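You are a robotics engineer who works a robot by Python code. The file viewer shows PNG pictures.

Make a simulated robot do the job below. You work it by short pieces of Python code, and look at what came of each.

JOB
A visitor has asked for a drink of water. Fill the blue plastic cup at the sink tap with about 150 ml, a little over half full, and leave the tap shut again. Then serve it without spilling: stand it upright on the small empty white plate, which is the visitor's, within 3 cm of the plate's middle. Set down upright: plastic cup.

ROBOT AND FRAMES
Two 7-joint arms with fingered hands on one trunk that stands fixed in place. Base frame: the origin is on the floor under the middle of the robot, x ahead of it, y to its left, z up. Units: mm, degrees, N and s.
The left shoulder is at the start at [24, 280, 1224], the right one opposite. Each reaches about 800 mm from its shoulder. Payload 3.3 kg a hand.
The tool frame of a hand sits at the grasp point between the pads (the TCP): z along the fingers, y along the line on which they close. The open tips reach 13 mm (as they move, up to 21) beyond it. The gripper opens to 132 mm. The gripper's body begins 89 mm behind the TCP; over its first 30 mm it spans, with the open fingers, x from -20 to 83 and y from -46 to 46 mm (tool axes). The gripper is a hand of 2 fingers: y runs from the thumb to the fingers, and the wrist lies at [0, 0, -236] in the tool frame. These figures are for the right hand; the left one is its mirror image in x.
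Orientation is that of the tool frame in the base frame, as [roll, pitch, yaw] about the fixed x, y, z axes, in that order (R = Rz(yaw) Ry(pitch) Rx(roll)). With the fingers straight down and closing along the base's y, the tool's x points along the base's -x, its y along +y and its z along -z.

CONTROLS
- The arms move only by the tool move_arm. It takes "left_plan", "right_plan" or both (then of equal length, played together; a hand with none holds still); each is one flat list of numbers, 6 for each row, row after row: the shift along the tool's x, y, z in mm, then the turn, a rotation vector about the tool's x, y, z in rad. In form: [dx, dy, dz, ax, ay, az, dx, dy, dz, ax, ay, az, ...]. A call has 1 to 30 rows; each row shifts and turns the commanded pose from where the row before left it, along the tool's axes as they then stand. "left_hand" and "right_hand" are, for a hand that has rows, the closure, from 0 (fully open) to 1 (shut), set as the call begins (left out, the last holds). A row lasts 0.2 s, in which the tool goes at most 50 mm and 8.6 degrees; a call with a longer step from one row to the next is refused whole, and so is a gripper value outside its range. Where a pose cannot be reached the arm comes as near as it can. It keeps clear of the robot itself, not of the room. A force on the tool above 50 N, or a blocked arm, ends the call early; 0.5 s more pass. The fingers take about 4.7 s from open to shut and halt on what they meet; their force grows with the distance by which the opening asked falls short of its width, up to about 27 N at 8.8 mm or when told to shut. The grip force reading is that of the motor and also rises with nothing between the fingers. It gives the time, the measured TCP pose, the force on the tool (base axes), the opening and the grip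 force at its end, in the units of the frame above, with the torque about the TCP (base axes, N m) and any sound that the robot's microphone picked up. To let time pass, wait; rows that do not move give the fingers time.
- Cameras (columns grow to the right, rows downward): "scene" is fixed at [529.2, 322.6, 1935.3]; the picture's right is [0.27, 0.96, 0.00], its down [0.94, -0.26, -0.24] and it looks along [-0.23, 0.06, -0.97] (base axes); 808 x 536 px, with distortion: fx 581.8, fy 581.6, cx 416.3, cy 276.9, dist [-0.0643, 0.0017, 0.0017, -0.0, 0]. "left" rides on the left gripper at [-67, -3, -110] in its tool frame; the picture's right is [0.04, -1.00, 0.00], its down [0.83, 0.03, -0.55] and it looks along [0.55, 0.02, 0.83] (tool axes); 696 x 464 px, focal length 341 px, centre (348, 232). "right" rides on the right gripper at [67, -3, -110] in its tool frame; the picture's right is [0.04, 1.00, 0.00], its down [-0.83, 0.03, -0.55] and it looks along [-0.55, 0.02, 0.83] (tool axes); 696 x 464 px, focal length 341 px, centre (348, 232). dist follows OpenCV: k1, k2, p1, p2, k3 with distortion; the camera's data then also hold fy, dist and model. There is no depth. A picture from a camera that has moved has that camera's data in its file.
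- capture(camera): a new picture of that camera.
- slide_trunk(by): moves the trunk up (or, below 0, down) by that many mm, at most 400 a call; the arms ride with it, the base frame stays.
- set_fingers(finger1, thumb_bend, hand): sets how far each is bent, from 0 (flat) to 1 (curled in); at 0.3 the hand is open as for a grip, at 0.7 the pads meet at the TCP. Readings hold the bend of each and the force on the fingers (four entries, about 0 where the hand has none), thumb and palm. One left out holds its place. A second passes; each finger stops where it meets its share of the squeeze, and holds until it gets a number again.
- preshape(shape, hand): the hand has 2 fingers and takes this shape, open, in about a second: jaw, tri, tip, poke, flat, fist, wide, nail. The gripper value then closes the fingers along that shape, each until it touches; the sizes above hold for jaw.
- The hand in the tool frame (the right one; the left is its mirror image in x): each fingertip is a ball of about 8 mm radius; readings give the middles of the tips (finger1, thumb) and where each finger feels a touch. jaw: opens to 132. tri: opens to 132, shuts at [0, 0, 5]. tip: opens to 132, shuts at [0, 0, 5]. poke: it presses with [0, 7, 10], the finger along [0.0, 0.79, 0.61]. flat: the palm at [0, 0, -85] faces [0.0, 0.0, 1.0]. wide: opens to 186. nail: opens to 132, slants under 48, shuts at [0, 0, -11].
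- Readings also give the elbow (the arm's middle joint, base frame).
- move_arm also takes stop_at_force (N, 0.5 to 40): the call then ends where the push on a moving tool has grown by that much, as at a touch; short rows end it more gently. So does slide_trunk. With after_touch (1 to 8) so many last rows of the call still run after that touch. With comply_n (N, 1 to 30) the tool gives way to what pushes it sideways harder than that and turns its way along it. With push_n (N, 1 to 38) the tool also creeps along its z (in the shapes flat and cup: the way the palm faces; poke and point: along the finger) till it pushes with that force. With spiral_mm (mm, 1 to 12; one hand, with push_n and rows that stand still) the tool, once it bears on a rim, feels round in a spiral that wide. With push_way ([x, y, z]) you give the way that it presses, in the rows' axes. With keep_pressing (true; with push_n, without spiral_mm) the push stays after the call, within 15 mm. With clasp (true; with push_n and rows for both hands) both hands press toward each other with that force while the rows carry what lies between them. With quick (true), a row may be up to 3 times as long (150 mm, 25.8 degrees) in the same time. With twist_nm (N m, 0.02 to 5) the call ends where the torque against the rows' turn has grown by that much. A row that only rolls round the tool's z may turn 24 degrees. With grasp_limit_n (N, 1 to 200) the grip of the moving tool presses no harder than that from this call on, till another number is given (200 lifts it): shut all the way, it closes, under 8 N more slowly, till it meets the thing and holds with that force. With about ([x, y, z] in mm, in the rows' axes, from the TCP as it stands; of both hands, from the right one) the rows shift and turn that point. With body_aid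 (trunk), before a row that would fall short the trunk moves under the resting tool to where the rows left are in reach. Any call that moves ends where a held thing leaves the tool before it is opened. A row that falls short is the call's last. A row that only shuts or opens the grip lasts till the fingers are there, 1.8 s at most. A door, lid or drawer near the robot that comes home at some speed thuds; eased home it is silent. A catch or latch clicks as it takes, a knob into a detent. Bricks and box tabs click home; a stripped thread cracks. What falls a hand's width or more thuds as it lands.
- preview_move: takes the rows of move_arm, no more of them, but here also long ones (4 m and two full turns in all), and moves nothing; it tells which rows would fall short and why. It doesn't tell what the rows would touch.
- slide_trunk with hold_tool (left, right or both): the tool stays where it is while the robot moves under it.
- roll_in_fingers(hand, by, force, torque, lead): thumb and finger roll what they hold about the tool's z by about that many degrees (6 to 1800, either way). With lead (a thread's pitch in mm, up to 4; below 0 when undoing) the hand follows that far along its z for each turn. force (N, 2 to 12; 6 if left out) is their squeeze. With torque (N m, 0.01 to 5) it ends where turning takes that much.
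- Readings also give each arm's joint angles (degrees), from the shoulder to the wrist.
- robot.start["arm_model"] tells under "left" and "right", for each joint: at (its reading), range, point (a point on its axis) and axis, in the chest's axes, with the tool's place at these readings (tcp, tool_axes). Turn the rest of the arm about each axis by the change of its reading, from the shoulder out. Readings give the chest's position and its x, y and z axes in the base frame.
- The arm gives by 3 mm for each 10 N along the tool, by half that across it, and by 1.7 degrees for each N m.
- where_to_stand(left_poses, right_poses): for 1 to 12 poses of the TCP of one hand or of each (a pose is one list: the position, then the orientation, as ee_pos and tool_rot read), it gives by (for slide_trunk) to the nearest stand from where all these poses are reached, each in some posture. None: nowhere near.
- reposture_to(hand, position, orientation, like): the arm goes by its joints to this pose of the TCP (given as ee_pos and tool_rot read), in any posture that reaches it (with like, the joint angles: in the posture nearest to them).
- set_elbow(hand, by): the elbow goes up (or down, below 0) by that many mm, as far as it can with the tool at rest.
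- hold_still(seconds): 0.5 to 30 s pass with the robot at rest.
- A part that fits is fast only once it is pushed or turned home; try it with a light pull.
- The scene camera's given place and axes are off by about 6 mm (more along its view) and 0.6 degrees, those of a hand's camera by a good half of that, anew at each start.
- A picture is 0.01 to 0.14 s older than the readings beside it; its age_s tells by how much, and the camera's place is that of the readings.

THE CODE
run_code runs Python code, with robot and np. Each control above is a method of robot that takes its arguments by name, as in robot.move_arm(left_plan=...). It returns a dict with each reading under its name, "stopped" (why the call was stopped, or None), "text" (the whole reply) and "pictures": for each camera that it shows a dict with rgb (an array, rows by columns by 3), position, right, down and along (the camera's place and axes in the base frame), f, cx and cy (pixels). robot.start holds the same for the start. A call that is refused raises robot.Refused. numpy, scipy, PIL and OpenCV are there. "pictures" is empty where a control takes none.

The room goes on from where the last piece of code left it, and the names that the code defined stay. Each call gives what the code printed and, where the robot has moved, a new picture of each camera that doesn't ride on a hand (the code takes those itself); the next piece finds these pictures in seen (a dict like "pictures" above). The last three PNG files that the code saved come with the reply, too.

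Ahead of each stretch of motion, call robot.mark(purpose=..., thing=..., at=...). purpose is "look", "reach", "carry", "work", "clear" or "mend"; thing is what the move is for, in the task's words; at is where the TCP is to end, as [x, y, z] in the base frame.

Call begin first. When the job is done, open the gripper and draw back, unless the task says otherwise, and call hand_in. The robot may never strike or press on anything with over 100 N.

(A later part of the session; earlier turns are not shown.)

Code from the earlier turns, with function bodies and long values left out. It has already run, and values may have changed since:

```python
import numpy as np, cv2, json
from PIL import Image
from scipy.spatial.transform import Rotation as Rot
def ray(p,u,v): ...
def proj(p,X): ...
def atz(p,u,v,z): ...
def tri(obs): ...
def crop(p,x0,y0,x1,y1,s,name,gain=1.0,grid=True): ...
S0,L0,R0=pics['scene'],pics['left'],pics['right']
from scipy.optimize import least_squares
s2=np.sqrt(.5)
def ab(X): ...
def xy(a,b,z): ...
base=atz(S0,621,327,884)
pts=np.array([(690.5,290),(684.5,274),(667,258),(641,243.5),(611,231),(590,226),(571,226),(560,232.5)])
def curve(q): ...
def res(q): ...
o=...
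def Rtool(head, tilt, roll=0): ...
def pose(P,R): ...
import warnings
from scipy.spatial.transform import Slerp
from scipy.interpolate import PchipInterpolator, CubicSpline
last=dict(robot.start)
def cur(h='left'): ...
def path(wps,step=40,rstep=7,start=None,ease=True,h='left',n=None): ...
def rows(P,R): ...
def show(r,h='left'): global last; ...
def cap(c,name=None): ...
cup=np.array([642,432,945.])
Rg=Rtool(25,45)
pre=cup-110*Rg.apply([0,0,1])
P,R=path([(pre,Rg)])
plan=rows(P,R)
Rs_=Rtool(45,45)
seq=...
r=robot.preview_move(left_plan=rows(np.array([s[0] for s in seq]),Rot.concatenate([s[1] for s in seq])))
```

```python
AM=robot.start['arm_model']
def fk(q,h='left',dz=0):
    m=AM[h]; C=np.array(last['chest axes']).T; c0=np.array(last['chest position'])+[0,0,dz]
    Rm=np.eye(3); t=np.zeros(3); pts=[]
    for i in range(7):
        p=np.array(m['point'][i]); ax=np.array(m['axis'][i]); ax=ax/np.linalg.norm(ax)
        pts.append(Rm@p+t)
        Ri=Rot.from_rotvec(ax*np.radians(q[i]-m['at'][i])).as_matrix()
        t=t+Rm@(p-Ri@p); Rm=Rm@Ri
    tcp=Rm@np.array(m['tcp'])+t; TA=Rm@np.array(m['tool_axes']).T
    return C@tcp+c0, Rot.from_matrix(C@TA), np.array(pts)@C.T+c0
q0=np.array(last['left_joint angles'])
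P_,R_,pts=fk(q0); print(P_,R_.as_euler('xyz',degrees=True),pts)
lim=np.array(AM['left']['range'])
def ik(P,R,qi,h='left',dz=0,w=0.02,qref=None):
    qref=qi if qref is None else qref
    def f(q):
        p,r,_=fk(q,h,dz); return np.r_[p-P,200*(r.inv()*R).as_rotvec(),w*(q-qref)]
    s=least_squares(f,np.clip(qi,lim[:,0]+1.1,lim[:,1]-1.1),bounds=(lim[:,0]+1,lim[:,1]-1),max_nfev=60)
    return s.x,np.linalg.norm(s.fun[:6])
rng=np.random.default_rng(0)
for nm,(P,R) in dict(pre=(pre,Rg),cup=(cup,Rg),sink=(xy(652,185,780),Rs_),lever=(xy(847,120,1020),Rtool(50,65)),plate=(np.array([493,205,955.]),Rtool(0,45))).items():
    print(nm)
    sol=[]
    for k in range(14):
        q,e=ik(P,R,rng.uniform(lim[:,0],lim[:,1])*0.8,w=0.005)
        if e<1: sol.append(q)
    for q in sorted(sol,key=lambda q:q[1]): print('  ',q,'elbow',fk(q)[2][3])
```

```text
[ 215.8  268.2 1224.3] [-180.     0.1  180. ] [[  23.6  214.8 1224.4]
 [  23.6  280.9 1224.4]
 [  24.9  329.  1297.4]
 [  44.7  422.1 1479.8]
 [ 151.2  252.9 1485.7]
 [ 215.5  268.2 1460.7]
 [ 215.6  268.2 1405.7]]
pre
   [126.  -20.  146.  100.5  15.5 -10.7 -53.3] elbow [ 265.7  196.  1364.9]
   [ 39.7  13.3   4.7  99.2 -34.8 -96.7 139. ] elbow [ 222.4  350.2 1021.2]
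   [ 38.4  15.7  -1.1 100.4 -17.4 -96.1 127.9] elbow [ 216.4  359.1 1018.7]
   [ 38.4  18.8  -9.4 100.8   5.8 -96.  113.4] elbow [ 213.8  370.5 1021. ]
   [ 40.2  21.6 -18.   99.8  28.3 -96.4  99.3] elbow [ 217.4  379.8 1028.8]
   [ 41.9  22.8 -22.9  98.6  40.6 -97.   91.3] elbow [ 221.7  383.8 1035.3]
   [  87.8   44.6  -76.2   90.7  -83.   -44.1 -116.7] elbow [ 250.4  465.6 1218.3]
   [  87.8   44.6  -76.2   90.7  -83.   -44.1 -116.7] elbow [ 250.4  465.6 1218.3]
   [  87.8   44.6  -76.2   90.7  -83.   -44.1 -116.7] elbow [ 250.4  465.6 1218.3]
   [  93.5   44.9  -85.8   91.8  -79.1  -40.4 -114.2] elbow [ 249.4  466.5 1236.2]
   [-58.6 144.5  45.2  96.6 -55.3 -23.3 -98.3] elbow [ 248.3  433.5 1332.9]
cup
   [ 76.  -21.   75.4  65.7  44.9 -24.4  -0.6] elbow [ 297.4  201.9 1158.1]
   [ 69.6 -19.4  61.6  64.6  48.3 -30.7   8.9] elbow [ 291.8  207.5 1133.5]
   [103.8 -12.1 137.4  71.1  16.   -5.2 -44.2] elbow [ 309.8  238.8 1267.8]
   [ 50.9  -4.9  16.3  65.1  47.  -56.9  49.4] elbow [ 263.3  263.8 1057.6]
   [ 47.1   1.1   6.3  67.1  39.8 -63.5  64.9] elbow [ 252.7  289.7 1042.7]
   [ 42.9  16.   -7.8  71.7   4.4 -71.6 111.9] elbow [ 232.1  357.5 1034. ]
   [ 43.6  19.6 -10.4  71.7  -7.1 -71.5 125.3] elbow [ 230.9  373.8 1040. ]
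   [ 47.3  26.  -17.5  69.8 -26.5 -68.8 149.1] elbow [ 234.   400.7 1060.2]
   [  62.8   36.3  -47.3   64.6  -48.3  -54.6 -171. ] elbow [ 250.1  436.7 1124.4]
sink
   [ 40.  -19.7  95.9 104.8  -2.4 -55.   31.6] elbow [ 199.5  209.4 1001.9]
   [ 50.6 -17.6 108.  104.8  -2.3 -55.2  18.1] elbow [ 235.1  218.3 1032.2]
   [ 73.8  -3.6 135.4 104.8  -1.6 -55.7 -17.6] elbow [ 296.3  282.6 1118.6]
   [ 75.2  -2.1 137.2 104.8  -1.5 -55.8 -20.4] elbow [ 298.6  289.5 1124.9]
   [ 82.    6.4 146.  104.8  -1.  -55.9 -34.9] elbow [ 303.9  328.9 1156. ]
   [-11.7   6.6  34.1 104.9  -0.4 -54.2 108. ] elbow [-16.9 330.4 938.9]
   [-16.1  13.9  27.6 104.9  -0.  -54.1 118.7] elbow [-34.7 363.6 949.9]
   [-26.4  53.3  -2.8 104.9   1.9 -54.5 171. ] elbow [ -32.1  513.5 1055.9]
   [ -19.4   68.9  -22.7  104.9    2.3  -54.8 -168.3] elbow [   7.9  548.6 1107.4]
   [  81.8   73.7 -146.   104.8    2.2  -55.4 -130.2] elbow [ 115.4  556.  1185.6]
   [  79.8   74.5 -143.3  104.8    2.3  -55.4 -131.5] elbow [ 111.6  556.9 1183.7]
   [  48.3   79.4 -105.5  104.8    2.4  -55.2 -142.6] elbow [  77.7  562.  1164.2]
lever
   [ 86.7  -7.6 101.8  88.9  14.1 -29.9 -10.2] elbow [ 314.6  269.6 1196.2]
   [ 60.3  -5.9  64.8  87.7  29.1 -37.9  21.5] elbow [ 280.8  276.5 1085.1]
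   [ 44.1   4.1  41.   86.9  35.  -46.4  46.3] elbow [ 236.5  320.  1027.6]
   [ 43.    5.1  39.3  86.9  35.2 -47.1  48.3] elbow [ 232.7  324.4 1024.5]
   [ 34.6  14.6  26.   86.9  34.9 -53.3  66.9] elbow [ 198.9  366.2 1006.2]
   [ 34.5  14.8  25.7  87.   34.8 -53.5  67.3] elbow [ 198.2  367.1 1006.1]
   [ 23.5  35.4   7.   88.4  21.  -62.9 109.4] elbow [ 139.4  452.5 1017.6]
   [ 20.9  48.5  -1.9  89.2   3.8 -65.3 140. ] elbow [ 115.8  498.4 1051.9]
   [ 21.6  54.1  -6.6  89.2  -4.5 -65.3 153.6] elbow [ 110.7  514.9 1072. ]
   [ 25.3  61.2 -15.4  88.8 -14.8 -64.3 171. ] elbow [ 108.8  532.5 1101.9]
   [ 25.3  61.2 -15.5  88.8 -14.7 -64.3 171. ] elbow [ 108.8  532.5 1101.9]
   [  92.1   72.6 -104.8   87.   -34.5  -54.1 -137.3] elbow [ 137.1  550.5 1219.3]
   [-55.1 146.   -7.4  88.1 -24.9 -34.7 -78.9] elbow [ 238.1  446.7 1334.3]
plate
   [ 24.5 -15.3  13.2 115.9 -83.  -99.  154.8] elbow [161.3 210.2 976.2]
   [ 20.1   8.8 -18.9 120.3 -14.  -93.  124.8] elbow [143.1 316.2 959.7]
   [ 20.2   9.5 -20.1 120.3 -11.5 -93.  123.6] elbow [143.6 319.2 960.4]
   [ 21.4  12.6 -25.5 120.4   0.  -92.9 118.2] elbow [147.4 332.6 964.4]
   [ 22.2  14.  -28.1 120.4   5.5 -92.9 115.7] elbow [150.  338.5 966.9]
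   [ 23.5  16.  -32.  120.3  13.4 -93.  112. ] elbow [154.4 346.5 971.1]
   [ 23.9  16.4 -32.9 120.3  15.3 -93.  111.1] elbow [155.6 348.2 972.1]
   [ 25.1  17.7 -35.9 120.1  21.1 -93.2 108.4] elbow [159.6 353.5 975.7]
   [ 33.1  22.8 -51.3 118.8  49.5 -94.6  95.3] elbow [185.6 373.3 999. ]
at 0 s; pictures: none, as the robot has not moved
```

```python
def margin(q): return np.min(np.minimum(q-lim[:,0],lim[:,1]-q))
def fam(P,R,q3s=(-60,-80,-100,-115,-130)):
    for q3 in q3s:
        qi=np.array([90,50,q3,90,-40,-40,-120.])
        def f(q):
            p,r,_=fk(q); return np.r_[p-P,200*(r.inv()*R).as_rotvec(),q[2]-q3]
        s=least_squares(f,qi,max_nfev=60)
        print('   ',s.x,'err %.1f'%np.linalg.norm(s.fun),'m %.0f'%margin(s.x),'elbow',fk(s.x)[2][3],'j5',fk(s.x)[2][4])
for hd,tl in ((5,45),(15,45),(10,40)):
    Rg=Rtool(hd,tl); pre=cup-120*Rg.apply([0,0,1])
    print('pre',hd,tl); fam(pre,Rg,(-80,-100,-120)); print('cup'); fam(cup,Rg,(-80,-100,-120))
for hd in (15,30,45):
    print('sink',hd); fam(xy(652,185,780),Rtool(hd,40),(-60,-90,-120))
for hd,tl in ((45,55),(45,75),(60,60)):
    print('lever',hd,tl); fam(xy(847,120,1020),Rtool(hd,tl),(-80,-100,-120))
for hd in (-25,-10):
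    print('plate',hd); fam(np.array([493,205,955.]),Rtool(hd,40),(-80,-100,-120))
```

```text
pre 5 45
    [  89.2   62.8  -80.    99.   -61.5  -27.3 -148.1] err 0.0 m 22 elbow [ 181.5  527.2 1224.4] j5 [ 356.4  434.6 1253.6]
    [ 103.1   62.6 -100.   100.   -54.7  -23.7 -143.9] err 0.0 m 28 elbow [ 180.   526.5 1252.7] j5 [ 355.1  430.  1254.6]
    [ 116.5   60.  -120.   101.   -47.1  -20.4 -139.3] err 0.0 m 27 elbow [ 180.3  520.8 1283.2] j5 [ 353.9  425.5 1255.3]
cup
    [  77.5   47.8  -80.    67.3  -41.8  -22.4 -169. ] err 0.0 m 3 elbow [ 235.   477.8 1178.5] j5 [ 430.7  440.  1162. ]
    [  87.7   47.4 -100.    68.6  -36.3  -16.8 -158.8] err 0.0 m 13 elbow [ 240.6  476.3 1206.7] j5 [ 431.3  432.6 1165.3]
    [  97.4   44.7 -120.    70.   -29.3  -11.9 -148. ] err 0.0 m 24 elbow [ 248.   468.3 1235. ] j5 [ 431.1  426.  1166.6]
pre 15 45
    [  90.4   54.9  -80.    98.6  -72.3  -36.2 -130.2] err 0.0 m 12 elbow [ 214.   503.  1227.1] j5 [ 374.5  388.2 1259.9]
    [ 103.5   54.5 -100.   100.   -64.5  -31.3 -125.5] err 0.0 m 20 elbow [ 212.1  501.6 1261. ] j5 [ 372.2  381.8 1260.9]
    [ 116.2   51.3 -120.   101.3  -55.8  -26.7 -120.2] err 0.0 m 27 elbow [ 211.9  492.7 1297.1] j5 [ 370.   375.7 1261.1]
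cup
    [  78.1   44.3  -80.    67.4  -45.6  -32.1 -158.3] err 0.0 m 14 elbow [ 246.9  464.1 1178.1] j5 [ 440.1  414.  1164.4]
    [  88.3   43.5 -100.    68.5  -41.6  -25.4 -147.3] err 0.0 m 25 elbow [ 253.7  460.9 1208.3] j5 [ 441.5  404.6 1168.9]
    [  97.8   40.3 -120.    69.8  -36.   -19.2 -135.8] err 0.0 m 27 elbow [ 261.6  450.5 1238.2] j5 [ 441.7  395.6 1170.8]
pre 10 40
    [  93.5   54.8  -80.    90.6  -72.   -26.1 -140.9] err 0.0 m 12 elbow [ 213.8  502.8 1237.4] j5 [ 386.8  411.5 1279.3]
    [ 106.    54.6 -100.    92.4  -64.   -20.4 -136.1] err 0.0 m 20 elbow [ 209.9  502.  1269. ] j5 [ 384.3  404.6 1279.8]
    [ 118.1   51.7 -120.    94.1  -54.9  -15.2 -130.6] err 0.0 m 27 elbow [ 207.8  494.3 1302.5] j5 [ 381.7  398.3 1279.3]
cup
    [  81.    42.4  -80.    59.8  -50.3  -23.2 -164.1] err 0.0 m 8 elbow [ 254.8  456.4 1188.3] j5 [ 452.3  425.7 1180.8]
    [  90.    41.9 -100.    61.7  -45.   -15.4 -153.3] err 0.0 m 19 elbow [ 259.   454.3 1215.2] j5 [ 452.6  415.6 1183.8]
    [  98.6   39.3 -120.    63.8  -37.8   -8.5 -141.9] err 0.0 m 27 elbow [ 264.3  446.1 1242.2] j5 [ 451.5  406.8 1183.8]
sink 15
    [   1.3   87.5  -60.    97.8    9.5  -19.2 -171.3] err 0.0 m 1 elbow [  38.   570.7 1187.2] j5 [ 138.6  564.3 1014.5]
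    [  29.9   87.8  -90.    97.7   10.7  -19.3 -170.3] err 0.0 m 2 elbow [  42.7  570.8 1189.9] j5 [ 139.   564.5 1014.8]
    [  58.5   87.5 -120.    97.7   11.9  -19.5 -169.2] err 0.0 m 3 elbow [  47.3  570.7 1192.5] j5 [ 139.3  564.7 1015. ]
sink 30
    [   6.2   84.8  -60.   102.8    2.2  -36.  -159.6] err 0.0 m 12 elbow [  42.4  568.6 1175. ] j5 [ 156.9  536.8 1014.3]
    [  33.8   85.5  -90.   102.8    3.8  -36.1 -157.3] err 0.0 m 15 elbow [  51.4  568.9 1181.2] j5 [ 158.2  536.9 1015.2]
    [  61.4   84.8 -120.   102.8    5.5  -36.2 -155.1] err 0.0 m 17 elbow [  60.7  568.7 1187. ] j5 [ 159.6  537.  1016.1]
sink 45
    [  14.5   80.1  -60.   104.3  -13.8  -50.5 -142. ] err 0.0 m 30 elbow [  54.8  563.5 1155.3] j5 [ 190.1  512.5 1017.2]
    [  40.8   81.   -90.   104.3  -12.6  -49.9 -137. ] err 0.0 m 35 elbow [  70.6  564.1 1168. ] j5 [ 194.1  511.7 1019.7]
    [  67.    79.6 -120.   104.4  -11.4  -49.5 -131.8] err 0.0 m 27 elbow [  87.7  562.9 1180.3] j5 [ 198.3  510.5 1022.1]
lever 45 55
    [  80.7   74.   -80.    81.6  -46.9  -42.6 -145.8] err 0.0 m 26 elbow [ 129.9  553.1 1210.1] j5 [ 329.9  555.6 1207.5]
    [  95.5   73.4 -100.    81.9  -45.3  -39.6 -140.5] err 0.0 m 32 elbow [ 133.4  552.  1228.1] j5 [ 332.6  551.5 1210.4]
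    [ 109.6   71.3 -120.    82.4  -43.1  -36.4 -134.6] err 0.0 m 27 elbow [ 138.7  548.8 1248.1] j5 [ 335.5  546.8 1212.7]
lever 45 75
    [  58.1   77.2  -80.    91.1    6.1  -56.7 -170.5] err 0.0 m 2 elbow [ 103.5  558.6 1178.5] j5 [ 286.6  538.8 1100.7]
    [  75.    77.3 -100.    91.2    4.   -56.9 -163.8] err 0.0 m 8 elbow [ 110.2  558.7 1194.4] j5 [ 289.   539.2 1107.2]
    [  91.7   75.9 -120.    91.2    1.7  -57.1 -156.4] err 0.0 m 16 elbow [ 118.5  557.3 1211.3] j5 [ 292.2  538.9 1114.1]
lever 60 60
    [  80.7   63.8  -80.    75.5  -56.8  -59.  -128.5] err 0.0 m 27 elbow [ 175.5  529.8 1201.6] j5 [ 375.2  518.6 1197.5]
    [  93.4   62.2 -100.    75.2  -57.8  -53.2 -119. ] err 0.0 m 26 elbow [ 184.   525.5 1226.1] j5 [ 382.   509.9 1202.3]
    [ 104.9   58.7 -120.    75.4  -57.   -46.6 -109.5] err 0.0 m 27 elbow [ 194.4  516.8 1251.8] j5 [ 387.9  499.6 1204.5]
plate -25
    [  78.8   47.5  -80.   113.7  -59.6  -30.8 -151. ] err 0.0 m 21 elbow [ 237.2  476.5 1183.1] j5 [ 345.5  308.8 1193.9]
    [  92.7   47.2 -100.   114.6  -49.   -27.8 -146.8] err 0.0 m 25 elbow [ 242.2  475.4 1225.9] j5 [ 343.   305.4 1195.6]
    [ 106.3   43.4 -120.   115.4  -37.4  -25.2 -142. ] err 0.0 m 27 elbow [ 247.8  463.1 1270.6] j5 [ 340.9  302.1 1197. ]
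plate -10
    [  80.2   38.6  -80.   114.4  -75.4  -41.8 -123.6] err 0.0 m 9 elbow [ 265.2  440.5 1182.9] j5 [ 344.2  257.8 1201.7]
    [  94.1   38.1 -100.   115.6  -63.4  -37.6 -119.2] err 0.0 m 21 elbow [ 270.   438.3 1232.6] j5 [ 340.   253.3 1203.2]
    [ 107.7   33.5 -120.   116.7  -50.4  -34.  -113.9] err 0.0 m 27 elbow [ 273.3  421.  1284.3] j5 [ 336.3  248.9 1204.3]
at 0 s; pictures: none, as the robot has not moved
```

```python
Rg=Rtool(15,45); pre=cup-130*Rg.apply([0,0,1])+[0,0,10]
for q3 in (-85,-100):
    def f(q):
        p,r,_=fk(q); return np.r_[p-pre,200*(r.inv()*Rg).as_rotvec(),q[2]-q3]
    qp=least_squares(f,np.array([100,50,q3,100,-60,-30,-120.])).x
    print(pre,qp)
    for t in np.linspace(0,1,11):
        p,r,pts=fk(q0+(qp-q0)*t); print(round(t,1),p,np.round(r.apply([0,0,100])),'elb',pts[3],'j5',pts[4],'j6',pts[5])
```

```text
[ 553.2  408.2 1046.9] [  96.7   55.2  -85.   101.   -74.2  -33.5 -126. ]
0.0 [ 215.8  268.2 1224.3] [   0.   -0. -100.] elb [  44.7  422.1 1479.8] j5 [ 151.2  252.9 1485.7] j6 [ 215.5  268.2 1460.7]
0.1 [ 260.6  318.8 1238.9] [ 22. -12. -97.] elb [  10.8  464.4 1451.9] j5 [ 146.7  323.9 1494.1] j6 [ 208.4  346.5 1467.8]
0.2 [ 294.2  376.6 1241.3] [ 40. -18. -90.] elb [ -12.1  501.6 1413. ] j5 [ 140.8  394.3 1484.5] j6 [ 199.3  419.3 1453.6]
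0.3 [ 321.6  430.  1225.5] [ 53. -21. -82.] elb [ -21.   532.2 1367.3] j5 [ 140.8  456.4 1457.3] j6 [ 196.8  478.8 1420.2]
0.4 [ 348.8  468.8 1192.4] [ 60. -21. -77.] elb [ -14.4  554.7 1320.1] j5 [ 152.5  503.2 1417.5] j6 [ 206.4  518.7 1374.4]
0.5 [ 379.7  486.8 1148.8] [ 63. -21. -74.] elb [   7.2  568.3 1276.7] j5 [ 178.2  529.8 1373. ] j6 [ 229.8  535.5 1324.9]
0.6 [ 414.4  484.  1103.7] [ 64. -19. -75.] elb [  41.3  572.4 1242.4] j5 [ 215.9  533.8 1332.1] j6 [ 263.9  529.1 1280.4]
0.7 [ 450.5  465.9 1065.5] [ 62. -15. -77.] elb [  83.9  567.1 1220.8] j5 [ 260.   516.4 1300.9] j6 [ 302.9  502.4 1246.5]
0.8 [ 485.9  441.6 1040.2] [ 62.  -8. -78.] elb [ 129.9  553.2 1214.3] j5 [ 303.6  481.1 1282.4] j6 [ 340.1  461.1 1225.2]
0.9 [ 519.9  420.4 1032.4] [ 63.   3. -77.] elb [ 174.2  531.7 1222.9] j5 [ 340.5  434.  1275.8] j6 [ 370.3  412.7 1215.3]
1.0 [ 553.2  408.2 1046.9] [ 68.  18. -71.] elb [ 211.9  503.8 1245.4] j5 [ 367.1  382.1 1278.1] j6 [ 391.8  364.9 1214.1]
[ 553.2  408.2 1046.9] [ 106.6   54.7 -100.   102.   -67.9  -29.9 -122.9]
0.0 [ 215.8  268.2 1224.3] [   0.   -0. -100.] elb [  44.7  422.1 1479.8] j5 [ 151.2  252.9 1485.7] j6 [ 215.5  268.2 1460.7]
0.1 [ 259.1  320.9 1238.4] [ 22. -12. -97.] elb [   7.5  465.  1451.2] j5 [ 145.9  327.1 1493.6] j6 [ 207.5  350.  1467.2]
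0.2 [ 291.2  379.1 1238.8] [ 40. -20. -90.] elb [ -17.5  502.8 1410.6] j5 [ 138.9  400.5 1481.7] j6 [ 197.3  425.7 1450.7]
0.3 [ 318.3  430.2 1219.9] [ 52. -24. -82.] elb [ -26.7  533.7 1362.8] j5 [ 138.8  464.1 1450.9] j6 [ 194.8  486.  1413.6]
0.4 [ 346.9  463.9 1183.9] [ 59. -25. -76.] elb [ -18.6  556.1 1314.3] j5 [ 152.2  509.9 1407.4] j6 [ 206.4  524.1 1364.2]
0.5 [ 380.3  474.7 1138.7] [ 62. -26. -74.] elb [   5.7  569.1 1271.3] j5 [ 180.9  532.9 1360.6] j6 [ 232.9  536.8 1312.8]
0.6 [ 417.   464.6 1093.9] [ 62. -26. -74.] elb [  42.9  572.4 1239.5] j5 [ 221.4  531.8 1319.9] j6 [ 269.8  524.9 1268.7]
0.7 [ 453.8  441.8 1057.1] [ 61. -22. -76.] elb [  87.7  566.3 1223. ] j5 [ 266.7  509.1 1291.2] j6 [ 309.8  493.4 1237.3]
0.8 [ 488.3  418.1 1033.5] [ 60. -14. -79.] elb [ 134.2  551.7 1223.4] j5 [ 309.   470.4 1276.3] j6 [ 345.7  450.  1219.2]
0.9 [ 521.   404.8 1028. ] [ 63.   0. -78.] elb [ 176.3  529.9 1240.2] j5 [ 342.6  423.7 1273.1] j6 [ 373.1  404.2 1212.4]
1.0 [ 553.2  408.2 1046.9] [ 68.  18. -71.] elb [ 209.   502.4 1270.9] j5 [ 365.2  377.7 1278.4] j6 [ 391.8  364.9 1214.1]
at 0 s; pictures: none, as the robot has not moved
```

```python
q3=-110
def f(q):
    p,r,_=fk(q); return np.r_[p-pre,200*(r.inv()*Rg).as_rotvec(),q[2]-q3]
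qp=least_squares(f,np.array([100,50,q3,100,-60,-30,-120.])).x
print(qp)
robot.mark(purpose='reach',thing='blue plastic cup',at=[float(x) for x in cup])
ps=pose(pre,Rg)
r=robot.reposture_to(hand='left',position=ps[:3],orientation=ps[3:],like=[float(x) for x in qp])
show(r)
L1=cap('left','a.png')
```

```text
[ 113.1   53.5 -110.   102.7  -63.5  -27.7 -120.7]
time_s: 4.8
left_ee_pos: [552.9, 406.8, 1046.5]
left_tool_rot: [-180.0, 44.8, -165.1]
left_ft_force: [0.4, -0.4, 0.9]
left_torque: [-0.01, 0.01, -0.01]
left_width: 131.8
left_finger_force: 0.0
left_bend: [0.3, 0.3]
left_finger forces: [0.0, 0.0, 0.0, 0.1, 0.0, 0.0]
left_fingertips: [[0.2, 73.8, 5.3], [0.1, -75.2, 5.0]]
left_joint angles: [111.8, 54.1, -106.6, 103.8, -66.3, -28.3, -120.2]
left_elbow: [207.3, 499.2, 1284.0]
chest position: [9.0, 3.4, 1222.7]
at 5 s; pictures: scene, a.png
```

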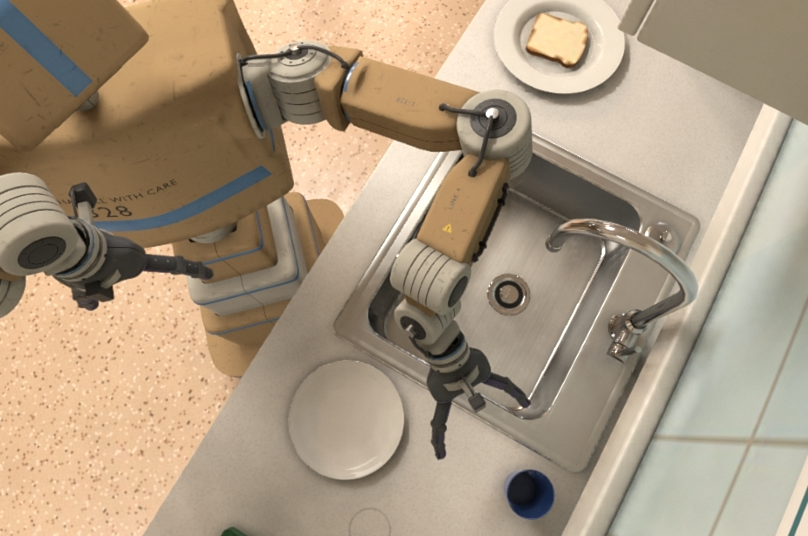

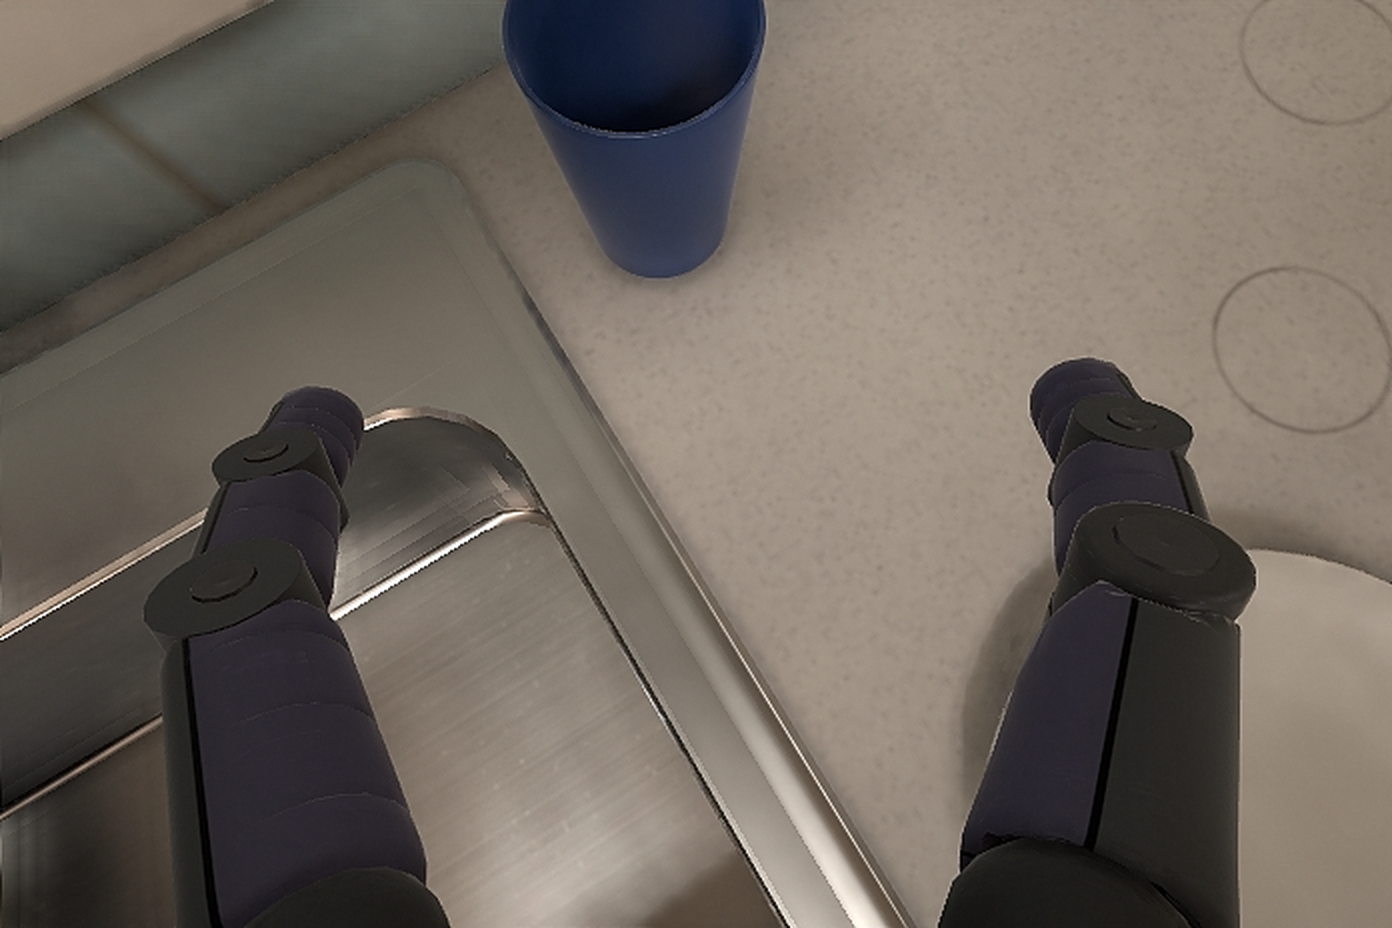

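```python
S1=cap('scene'); R1=cap('right')
crop(S1,490,455,570,535,12,'a.png',1.3)
crop(L1,230,0,410,160,6,'b.png',1.5)
crop(R1,480,220,696,400,5,'c.png',1.8)
print({k:v for k,v in L1.items() if k!='rgb'})
print('ring',tri([(S0,370,528.5),(R0,423.5,299.5),(L1,652,175)]))
print('ring RL',tri([(R0,423.5,299.5),(L1,652,175)]))
print('ring2 RL',tri([(R0,413,348),(L1,659,25)]))
print('sinkBR',tri([(S0,578,473),(L1,211,79)]))
```

```text
{'position': array([ 524.5,  397. , 1172.3]), 'right': array([ 0.2, -1. , -0. ]), 'down': array([-1. , -0.2, -0.2]), 'along': array([ 0.2,  0.1, -1. ]), 'f': 341.4, 'cx': 348.0, 'cy': 232.0, 'age_s': 0.038}
ring (array([674.7, 195.1, 904.3]), [7.4, 3.7, 5.4])
ring RL (array([671.7, 191.3, 906.1]), [2.0, 2.0])
ring2 RL (array([814.5, 192.9, 904.8]), [1.6, 1.6])
sinkBR (array([685.2, 567.2, 902. ]), [2.2, 2.2])
at 5 s; pictures: a.png, b.png, c.png
```

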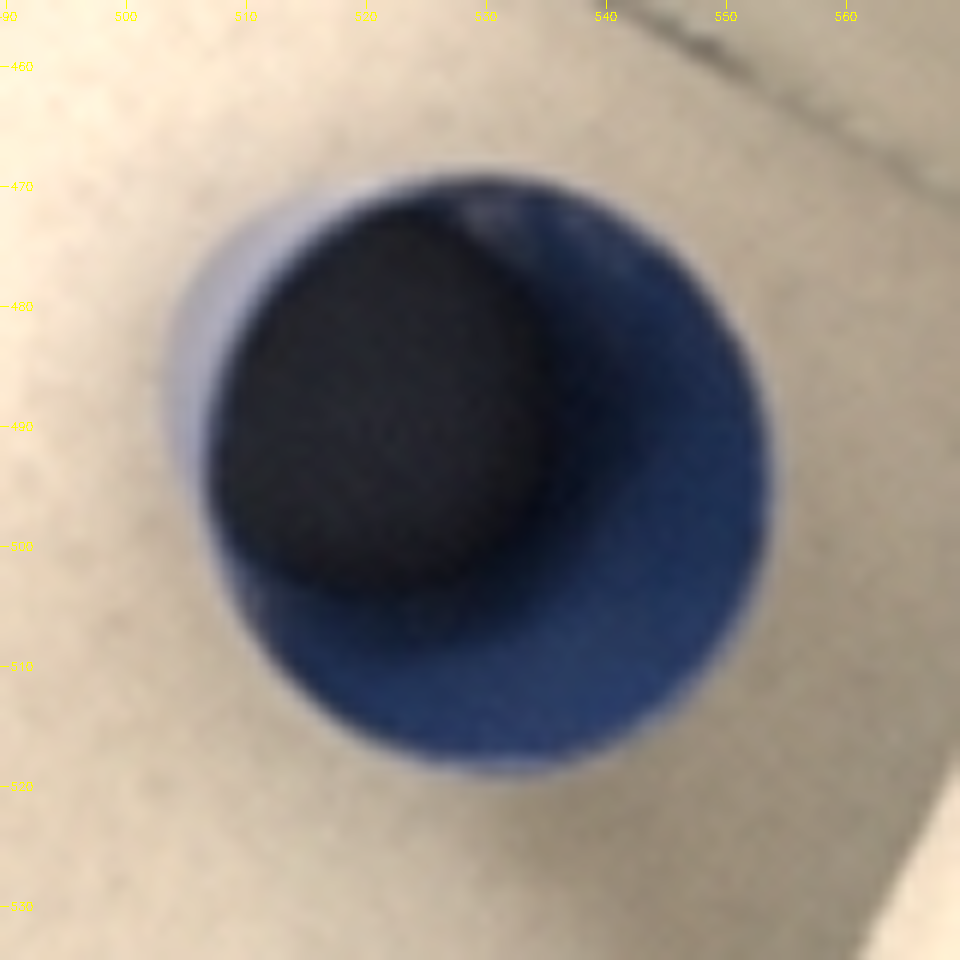

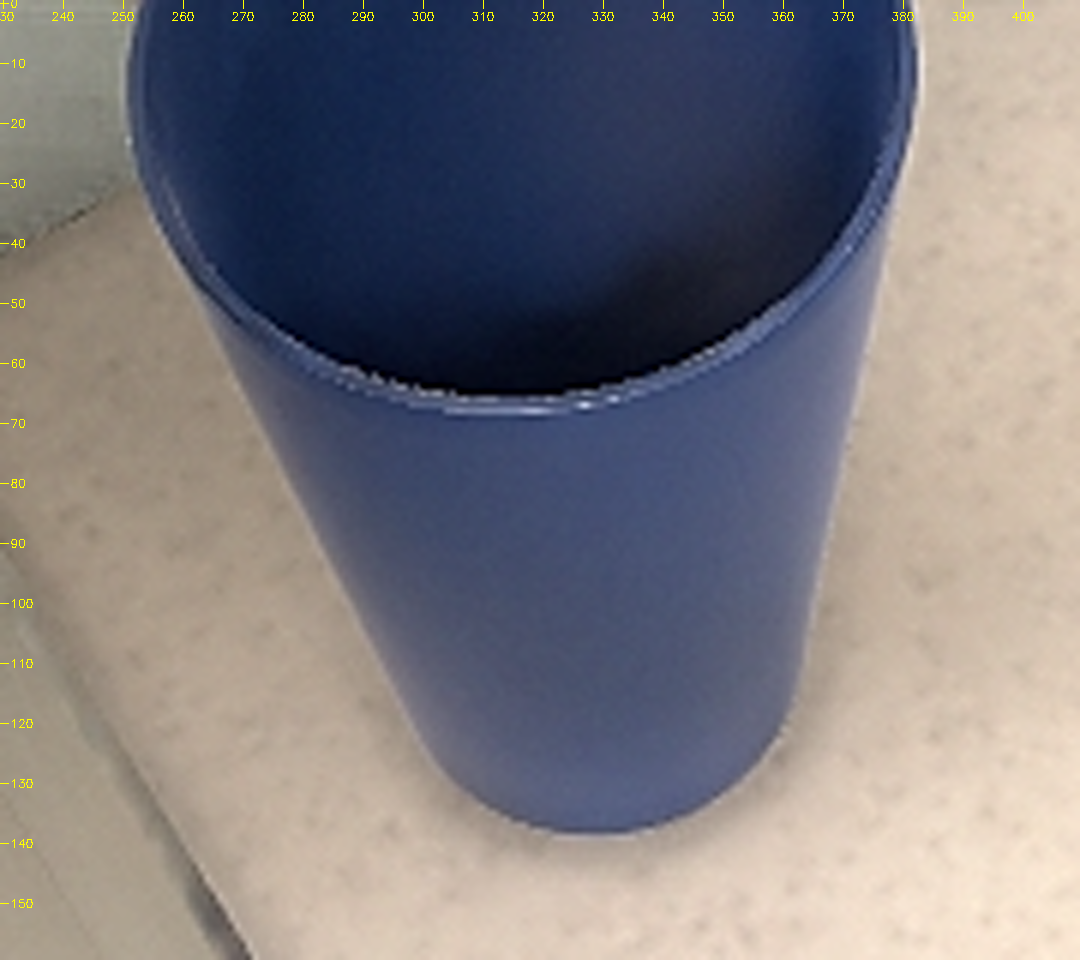

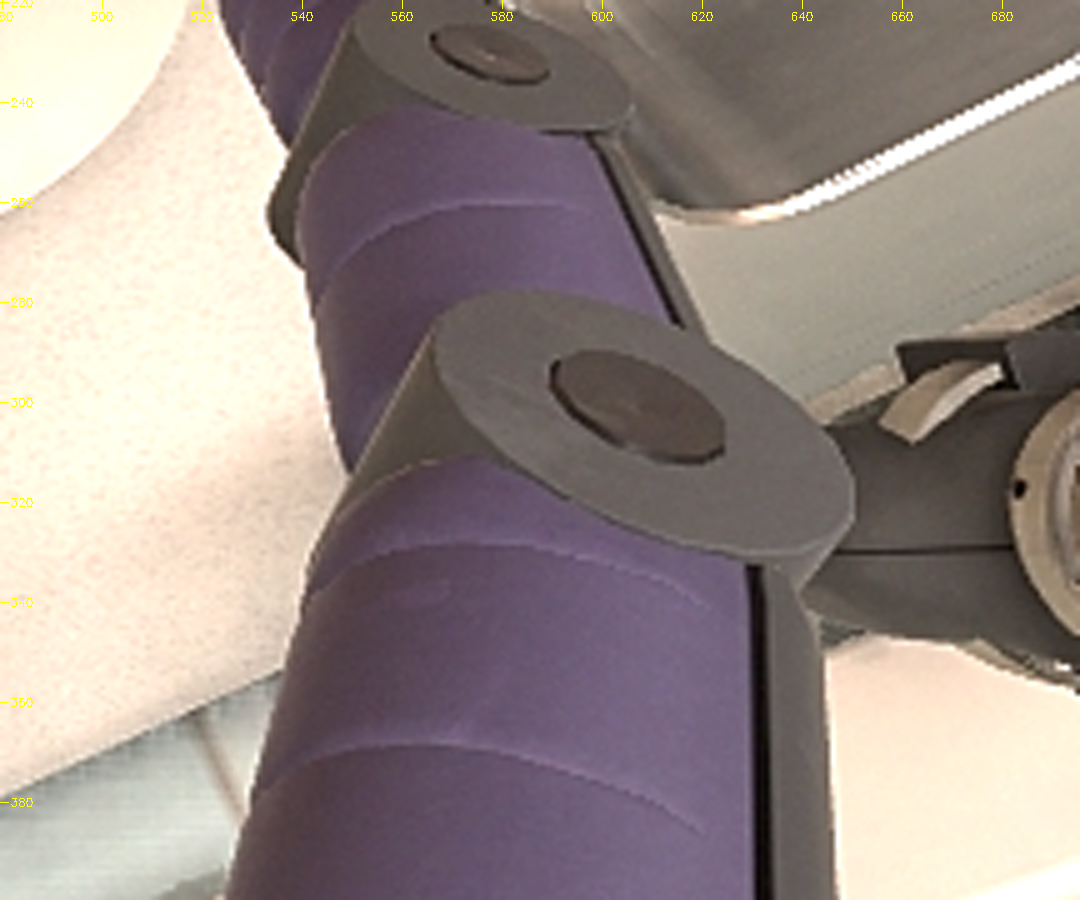

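```python
rimL=[(253,0),(250.5,12),(251.5,25),(262,47),(280,60.5),(300,67.5),(315,68.7),(335,66),(355,57),(370,44),(380,26),(382.3,10),(381.5,0)]
baseL=[(301,125),(306,131),(315,136),(328,138.2),(340,136.8),(350,132.5),(358,125),(361.5,118)]
rimS=[(506.3,492.5),(553.8,494),(529.5,469),(531,518.8),(514,476),(546.8,476.5),(547.3,511.7),(513.3,511)]
baseS=[(503.2,486),(505,479),(510,473.3),(516,470.5)]
def rr(p,pts,c,z,r): return [np.linalg.norm(atz(p,u,v,z)[:2]-c)-r for u,v in pts]
def res(q):
    c=q[:2];z0,h,r0,r1=q[2:6];o=q[6:8]
    return np.r_[np.array(rr(L1,rimL,c,z0+h,r1)+rr(L1,baseL,c,z0,r0))/0.4,np.array(rr(S1,rimS,c+o,z0+h,r1)+rr(S1,baseS,c+o,z0,r0))/0.7,o/8,(z0-903)/3]
f=least_squares(res,[665,470,903,95,26,36,0,0]); print(f.x,f.fun)
cupfit=f.x
h,r0,r1=f.x[3:6]
print('cap',np.pi*(h-3)*((r0-1.5)**2+(r0-1.5)*(r1-1.5)+(r1-1.5)**2)/3e3)
for z in (903,1000,1020,1040,1060,1080):
    print(z,'S',ab(atz(S1,563,536,z)),ab(atz(S1,762,105,z)),'L',ab(atz(L1,0,69,z)),ab(atz(L1,138,0,z)))
print('wall foot',ab(atz(L1,0,166,903)),ab(atz(L1,250,33,903)))
```

```text
[671.6 454.5 914.3  97.7  27.6  36.3   7.6   5.8] [ 0.   0.3  0.1  0.4 -0.7 -0.5 -0.5  0.1  0.4  0.8  0.8  0.3  0.7  1.6
  1.8  0.3 -1.5 -1.1  0.1  0.6  0.   0.5 -1.2  0.3 -1.1 -0.7 -0.1 -1.3
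 -0.3 -0.6 -0.7 -1.1 -0.7  1.   0.7  3.8]
cap 277.9224447634401
903 S [ 908.5 -189.   903. ] [909.5 741.5 903. ] L [1001.   79.  903.] [998.2 -60.9 903. ]
1000 S [ 879.7 -185.  1000. ] [ 880.7  658.1 1000. ] L [ 875.2   18.1 1000. ] [ 873.3  -71.4 1000. ]
1020 S [ 873.8 -184.1 1020. ] [ 874.7  640.9 1020. ] L [ 849.2    5.5 1020. ] [ 847.6  -73.6 1020. ]
1040 S [ 867.9 -183.3 1040. ] [ 868.8  623.7 1040. ] L [ 823.3   -7.1 1040. ] [ 821.9  -75.8 1040. ]
1060 S [ 861.9 -182.5 1060. ] [ 862.8  606.5 1060. ] L [ 797.3  -19.6 1060. ] [ 796.1  -78.  1060. ]
1080 S [ 856.  -181.6 1080. ] [ 856.9  589.3 1080. ] L [ 771.4  -32.2 1080. ] [ 770.4  -80.1 1080. ]
wall foot [910.3 112.4 903. ] [ 907.4 -133.5  903. ]
at 5 s; pictures: none, as the robot has not moved
```

```python
cup=np.array([674,455.5,983.])
P,R=path([(cup-55*Rg.apply([0,0,1])+[0,0,-8],Rg),(cup,Rg)],step=30)
plan=rows(P,R)
t=robot.preview_move(left_plan=plan)['text']; print(t)
if 'every row' in t:
    robot.mark(purpose='reach',thing='blue plastic cup',at=[float(x) for x in cup])
    r=robot.move_arm(left_plan=plan,left_hand=0.24); show(r)
    L2=cap('left','a.png')
```

```text
every row is in reach
left fingertips at the last pose, as now bent (base frame): [[659.0, 530.0, 980.0], [697.0, 386.0, 980.0]]
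time_s: 6.6
left_ee_pos: [675.1, 456.2, 984.3]
left_tool_rot: [179.8, 45.0, -165.2]
left_ft_force: [1.1, -0.7, -0.7]
left_torque: [0.0, -0.01, -0.04]
left_width: 97.3
left_finger_force: 0.0
left_bend: [0.4, 0.41]
left_finger forces: [0.0, 0.0, 0.0, 0.1, 0.0, 0.0]
left_fingertips: [[0.1, 57.5, 5.2], [-0.3, -59.2, 4.9]]
left_joint angles: [97.2, 38.2, -109.8, 56.2, -41.8, -13.1, -146.8]
left_elbow: [268.9, 441.6, 1242.0]
left joints allow a turn about the tool's z of: [50.0, -360.0]
chest position: [9.2, 2.0, 1222.8]
at 7 s; pictures: scene, a.png
```

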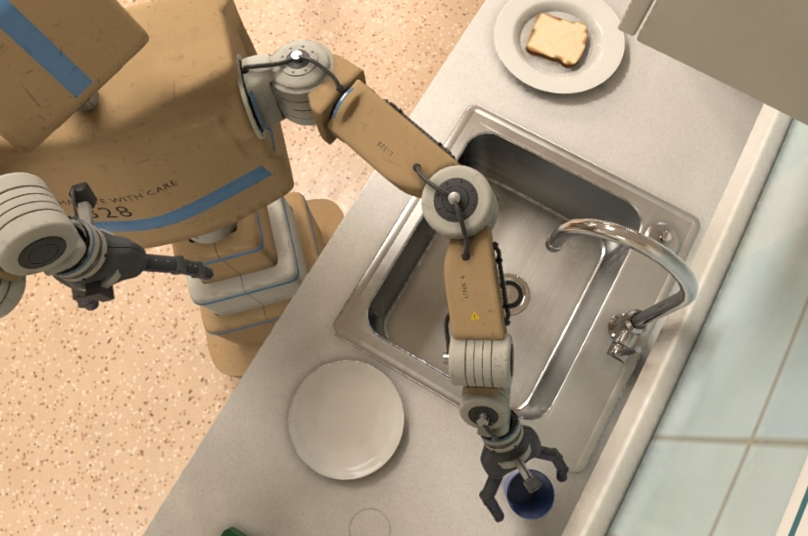

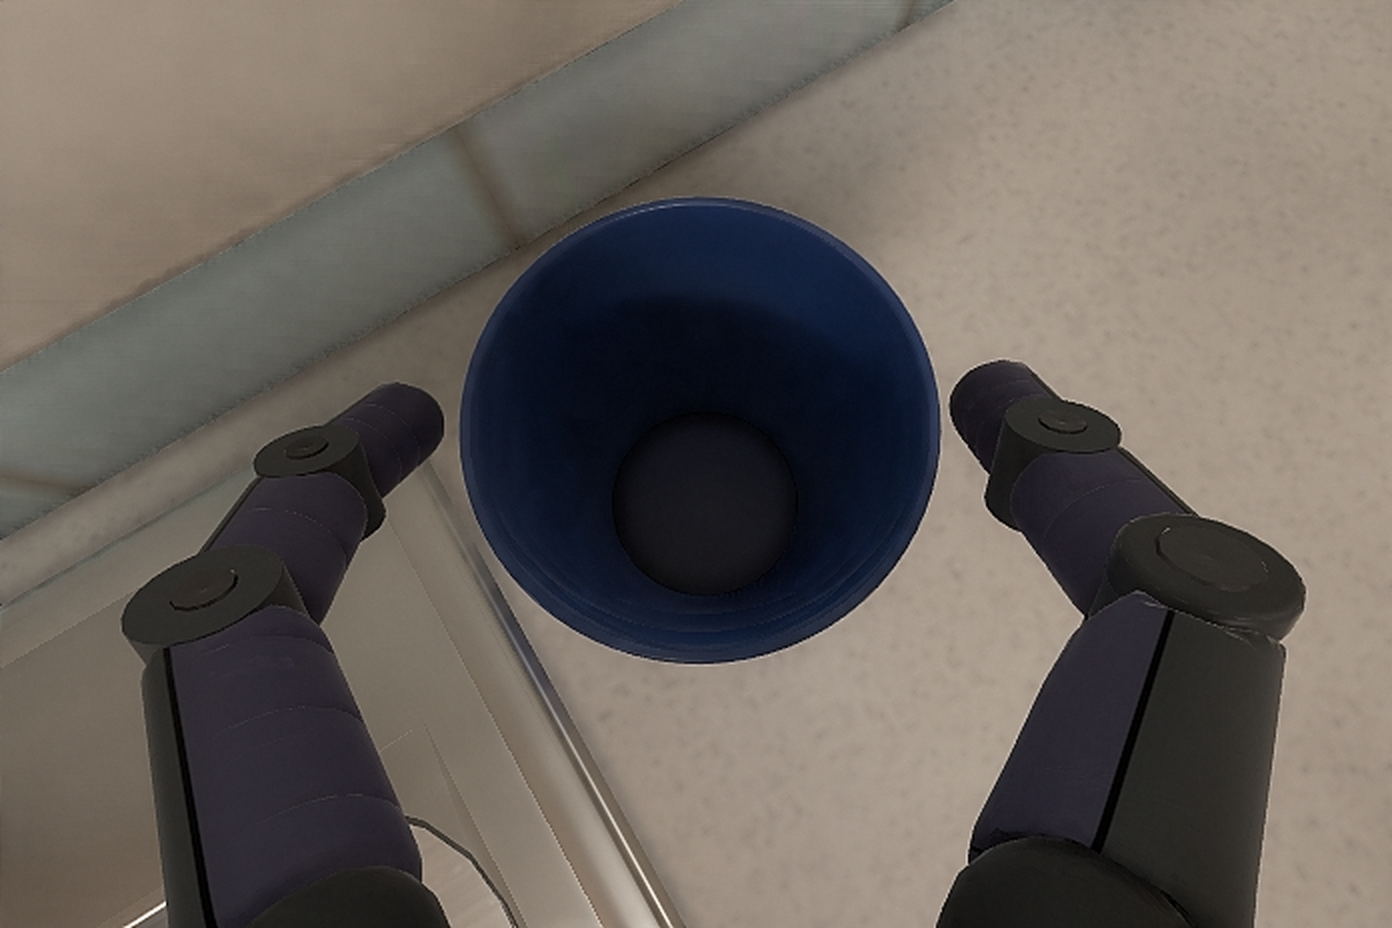

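```python
from scipy.ndimage import map_coordinates, gaussian_filter1d
def edge_circle(p,c,r0,r1,n=48,sign=1,chan=0,angs=None):
    im=p['rgb'].astype(float); g=im[...,chan] if chan is not None else im.mean(2); out=[]
    for a in (np.linspace(0,2*np.pi,n,endpoint=False) if angs is None else angs):
        rs=np.arange(r0,r1,0.2); v=map_coordinates(g,[c[1]+rs*np.sin(a),c[0]+rs*np.cos(a)],order=1)
        d=sign*gaussian_filter1d(v,3,order=1); k=np.argmax(d); out.append((c[0]+rs[k]*np.cos(a),c[1]+rs[k]*np.sin(a)))
    return out
rimL2=edge_circle(L2,(350,215),110,124)
botL2=[(306,252),(398.5,252),(352,205.5),(352,297.5)]
def res(q):
    c=q[:2];z0,h,r0,r1,rb=q[2:7]
    return np.r_[rr(L1,rimL,c,z0+h,r1),rr(L1,baseL,c,z0,r0),rr(L2,rimL2,c,z0+h,r1),rr(L2,botL2,c,z0+4,rb)]
f=least_squares(res,[674,455,905,98,27,36,25],loss='soft_l1'); print(f.x,np.abs(f.fun).max(),f.fun[-4:])
cupfit=f.x
P_,R_=cur(); tips=P_+R_.apply(last['left_fingertips']); print(tips,tips.mean(0))
print(proj(L2,tips))
print('joint',tri([(L1,111,104),(L2,31,246)]))
crop(L2,150,150,280,260,8,'a.png',2);crop(L2,440,140,570,250,8,'b.png',2)
```

```text
[673.1 455.  914.9  95.6  29.   36.7  26.4] 1.3722812922214374 [ 0.5 -0.7  0.1 -0. ]
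[[663.8 512.7 980.7]
 [693.9 400.  980.9]] [678.8 456.3 980.8]
[[204.5 218. ]
 [500.1 207.3]]
joint (array([632.9, 633.1, 922.8]), [2.1, 2.1])
at 7 s; pictures: a.png, b.png
```

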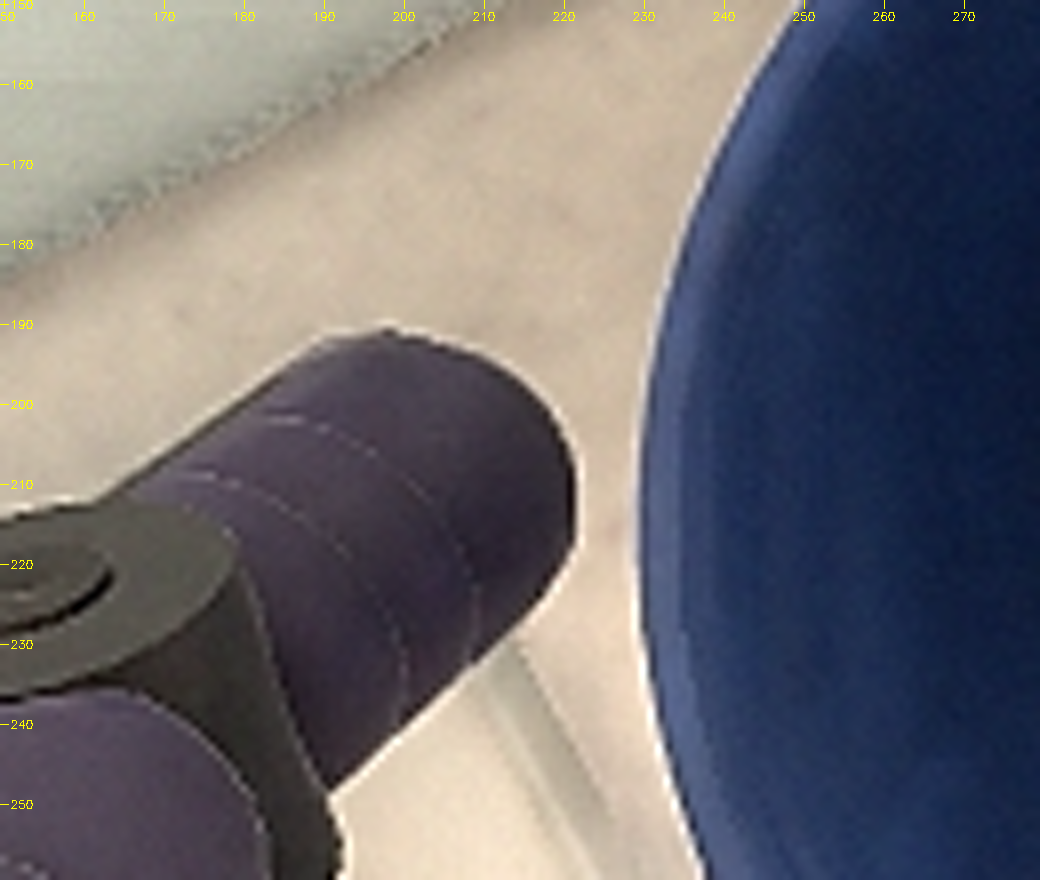

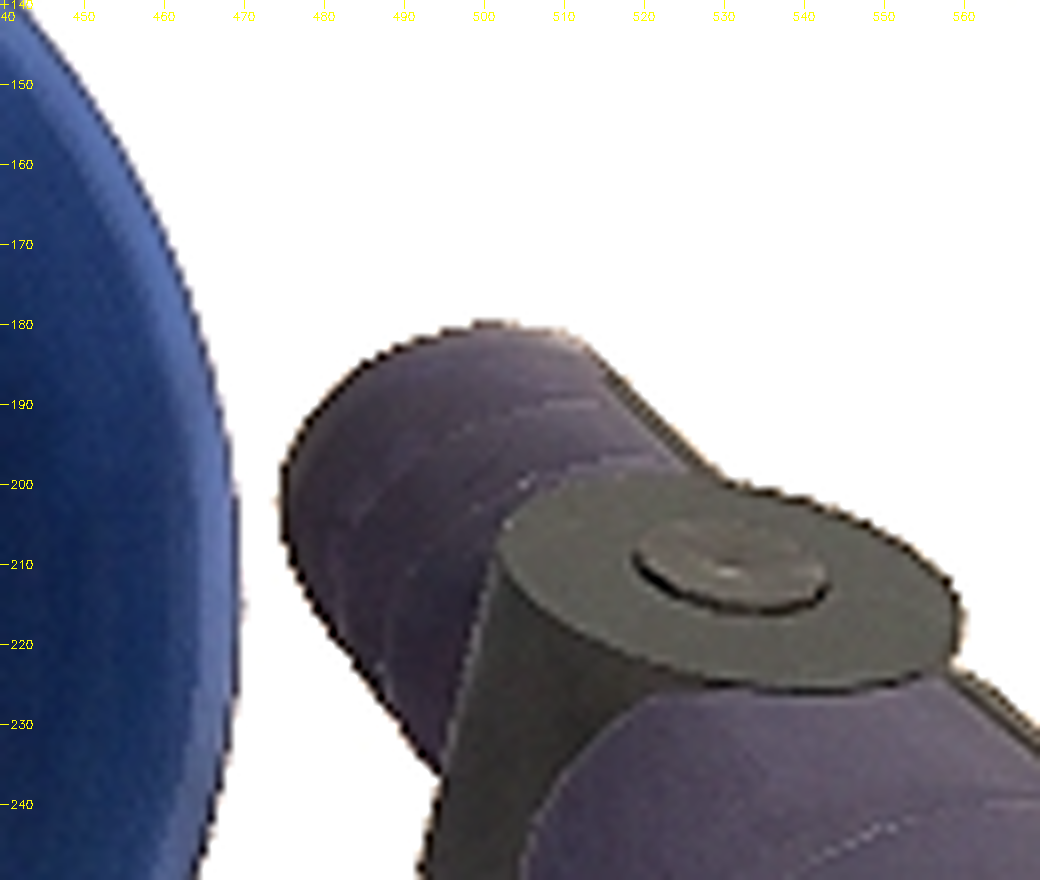

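```python
P_,R_=cur()
d=R_.inv().apply(-5.5*np.array([np.cos(np.radians(15)),np.sin(np.radians(15)),0]))
robot.mark(purpose='reach',thing='blue plastic cup',at=[670,455,984])
r=robot.move_arm(left_plan=[float(x) for x in d]+[0,0,0]+[0]*6*6,left_hand=1.0,grasp_limit_n=8); show(r)
L3=cap('left','a.png')
```

```text
time_s: 8.4
left_ee_pos: [668.6, 455.5, 982.7]
left_tool_rot: [179.8, 45.1, -165.2]
left_ft_force: [0.6, 0.6, 0.0]
left_mean force: [-0.09, 0.02, -0.08]
left_torque: [-0.07, 0.02, -0.01]
left_width: 67.2
left_finger_force: 0.0
left_bend: [0.53, 0.46]
left_finger forces: [0.2, 0.0, 0.0, 0.0, 0.1, 0.1]
left_fingertips: [[-0.2, 36.1, 5.0], [0.6, -48.8, 5.1]]
left_joint angles: [97.4, 39.6, -109.7, 59.3, -42.0, -14.6, -146.0]
left_elbow: [265.1, 444.0, 1241.5]
left joints allow a turn about the tool's z of: [50.0, -360.0]
chest position: [9.1, 2.1, 1222.8]
at 8 s; pictures: scene, a.png
```

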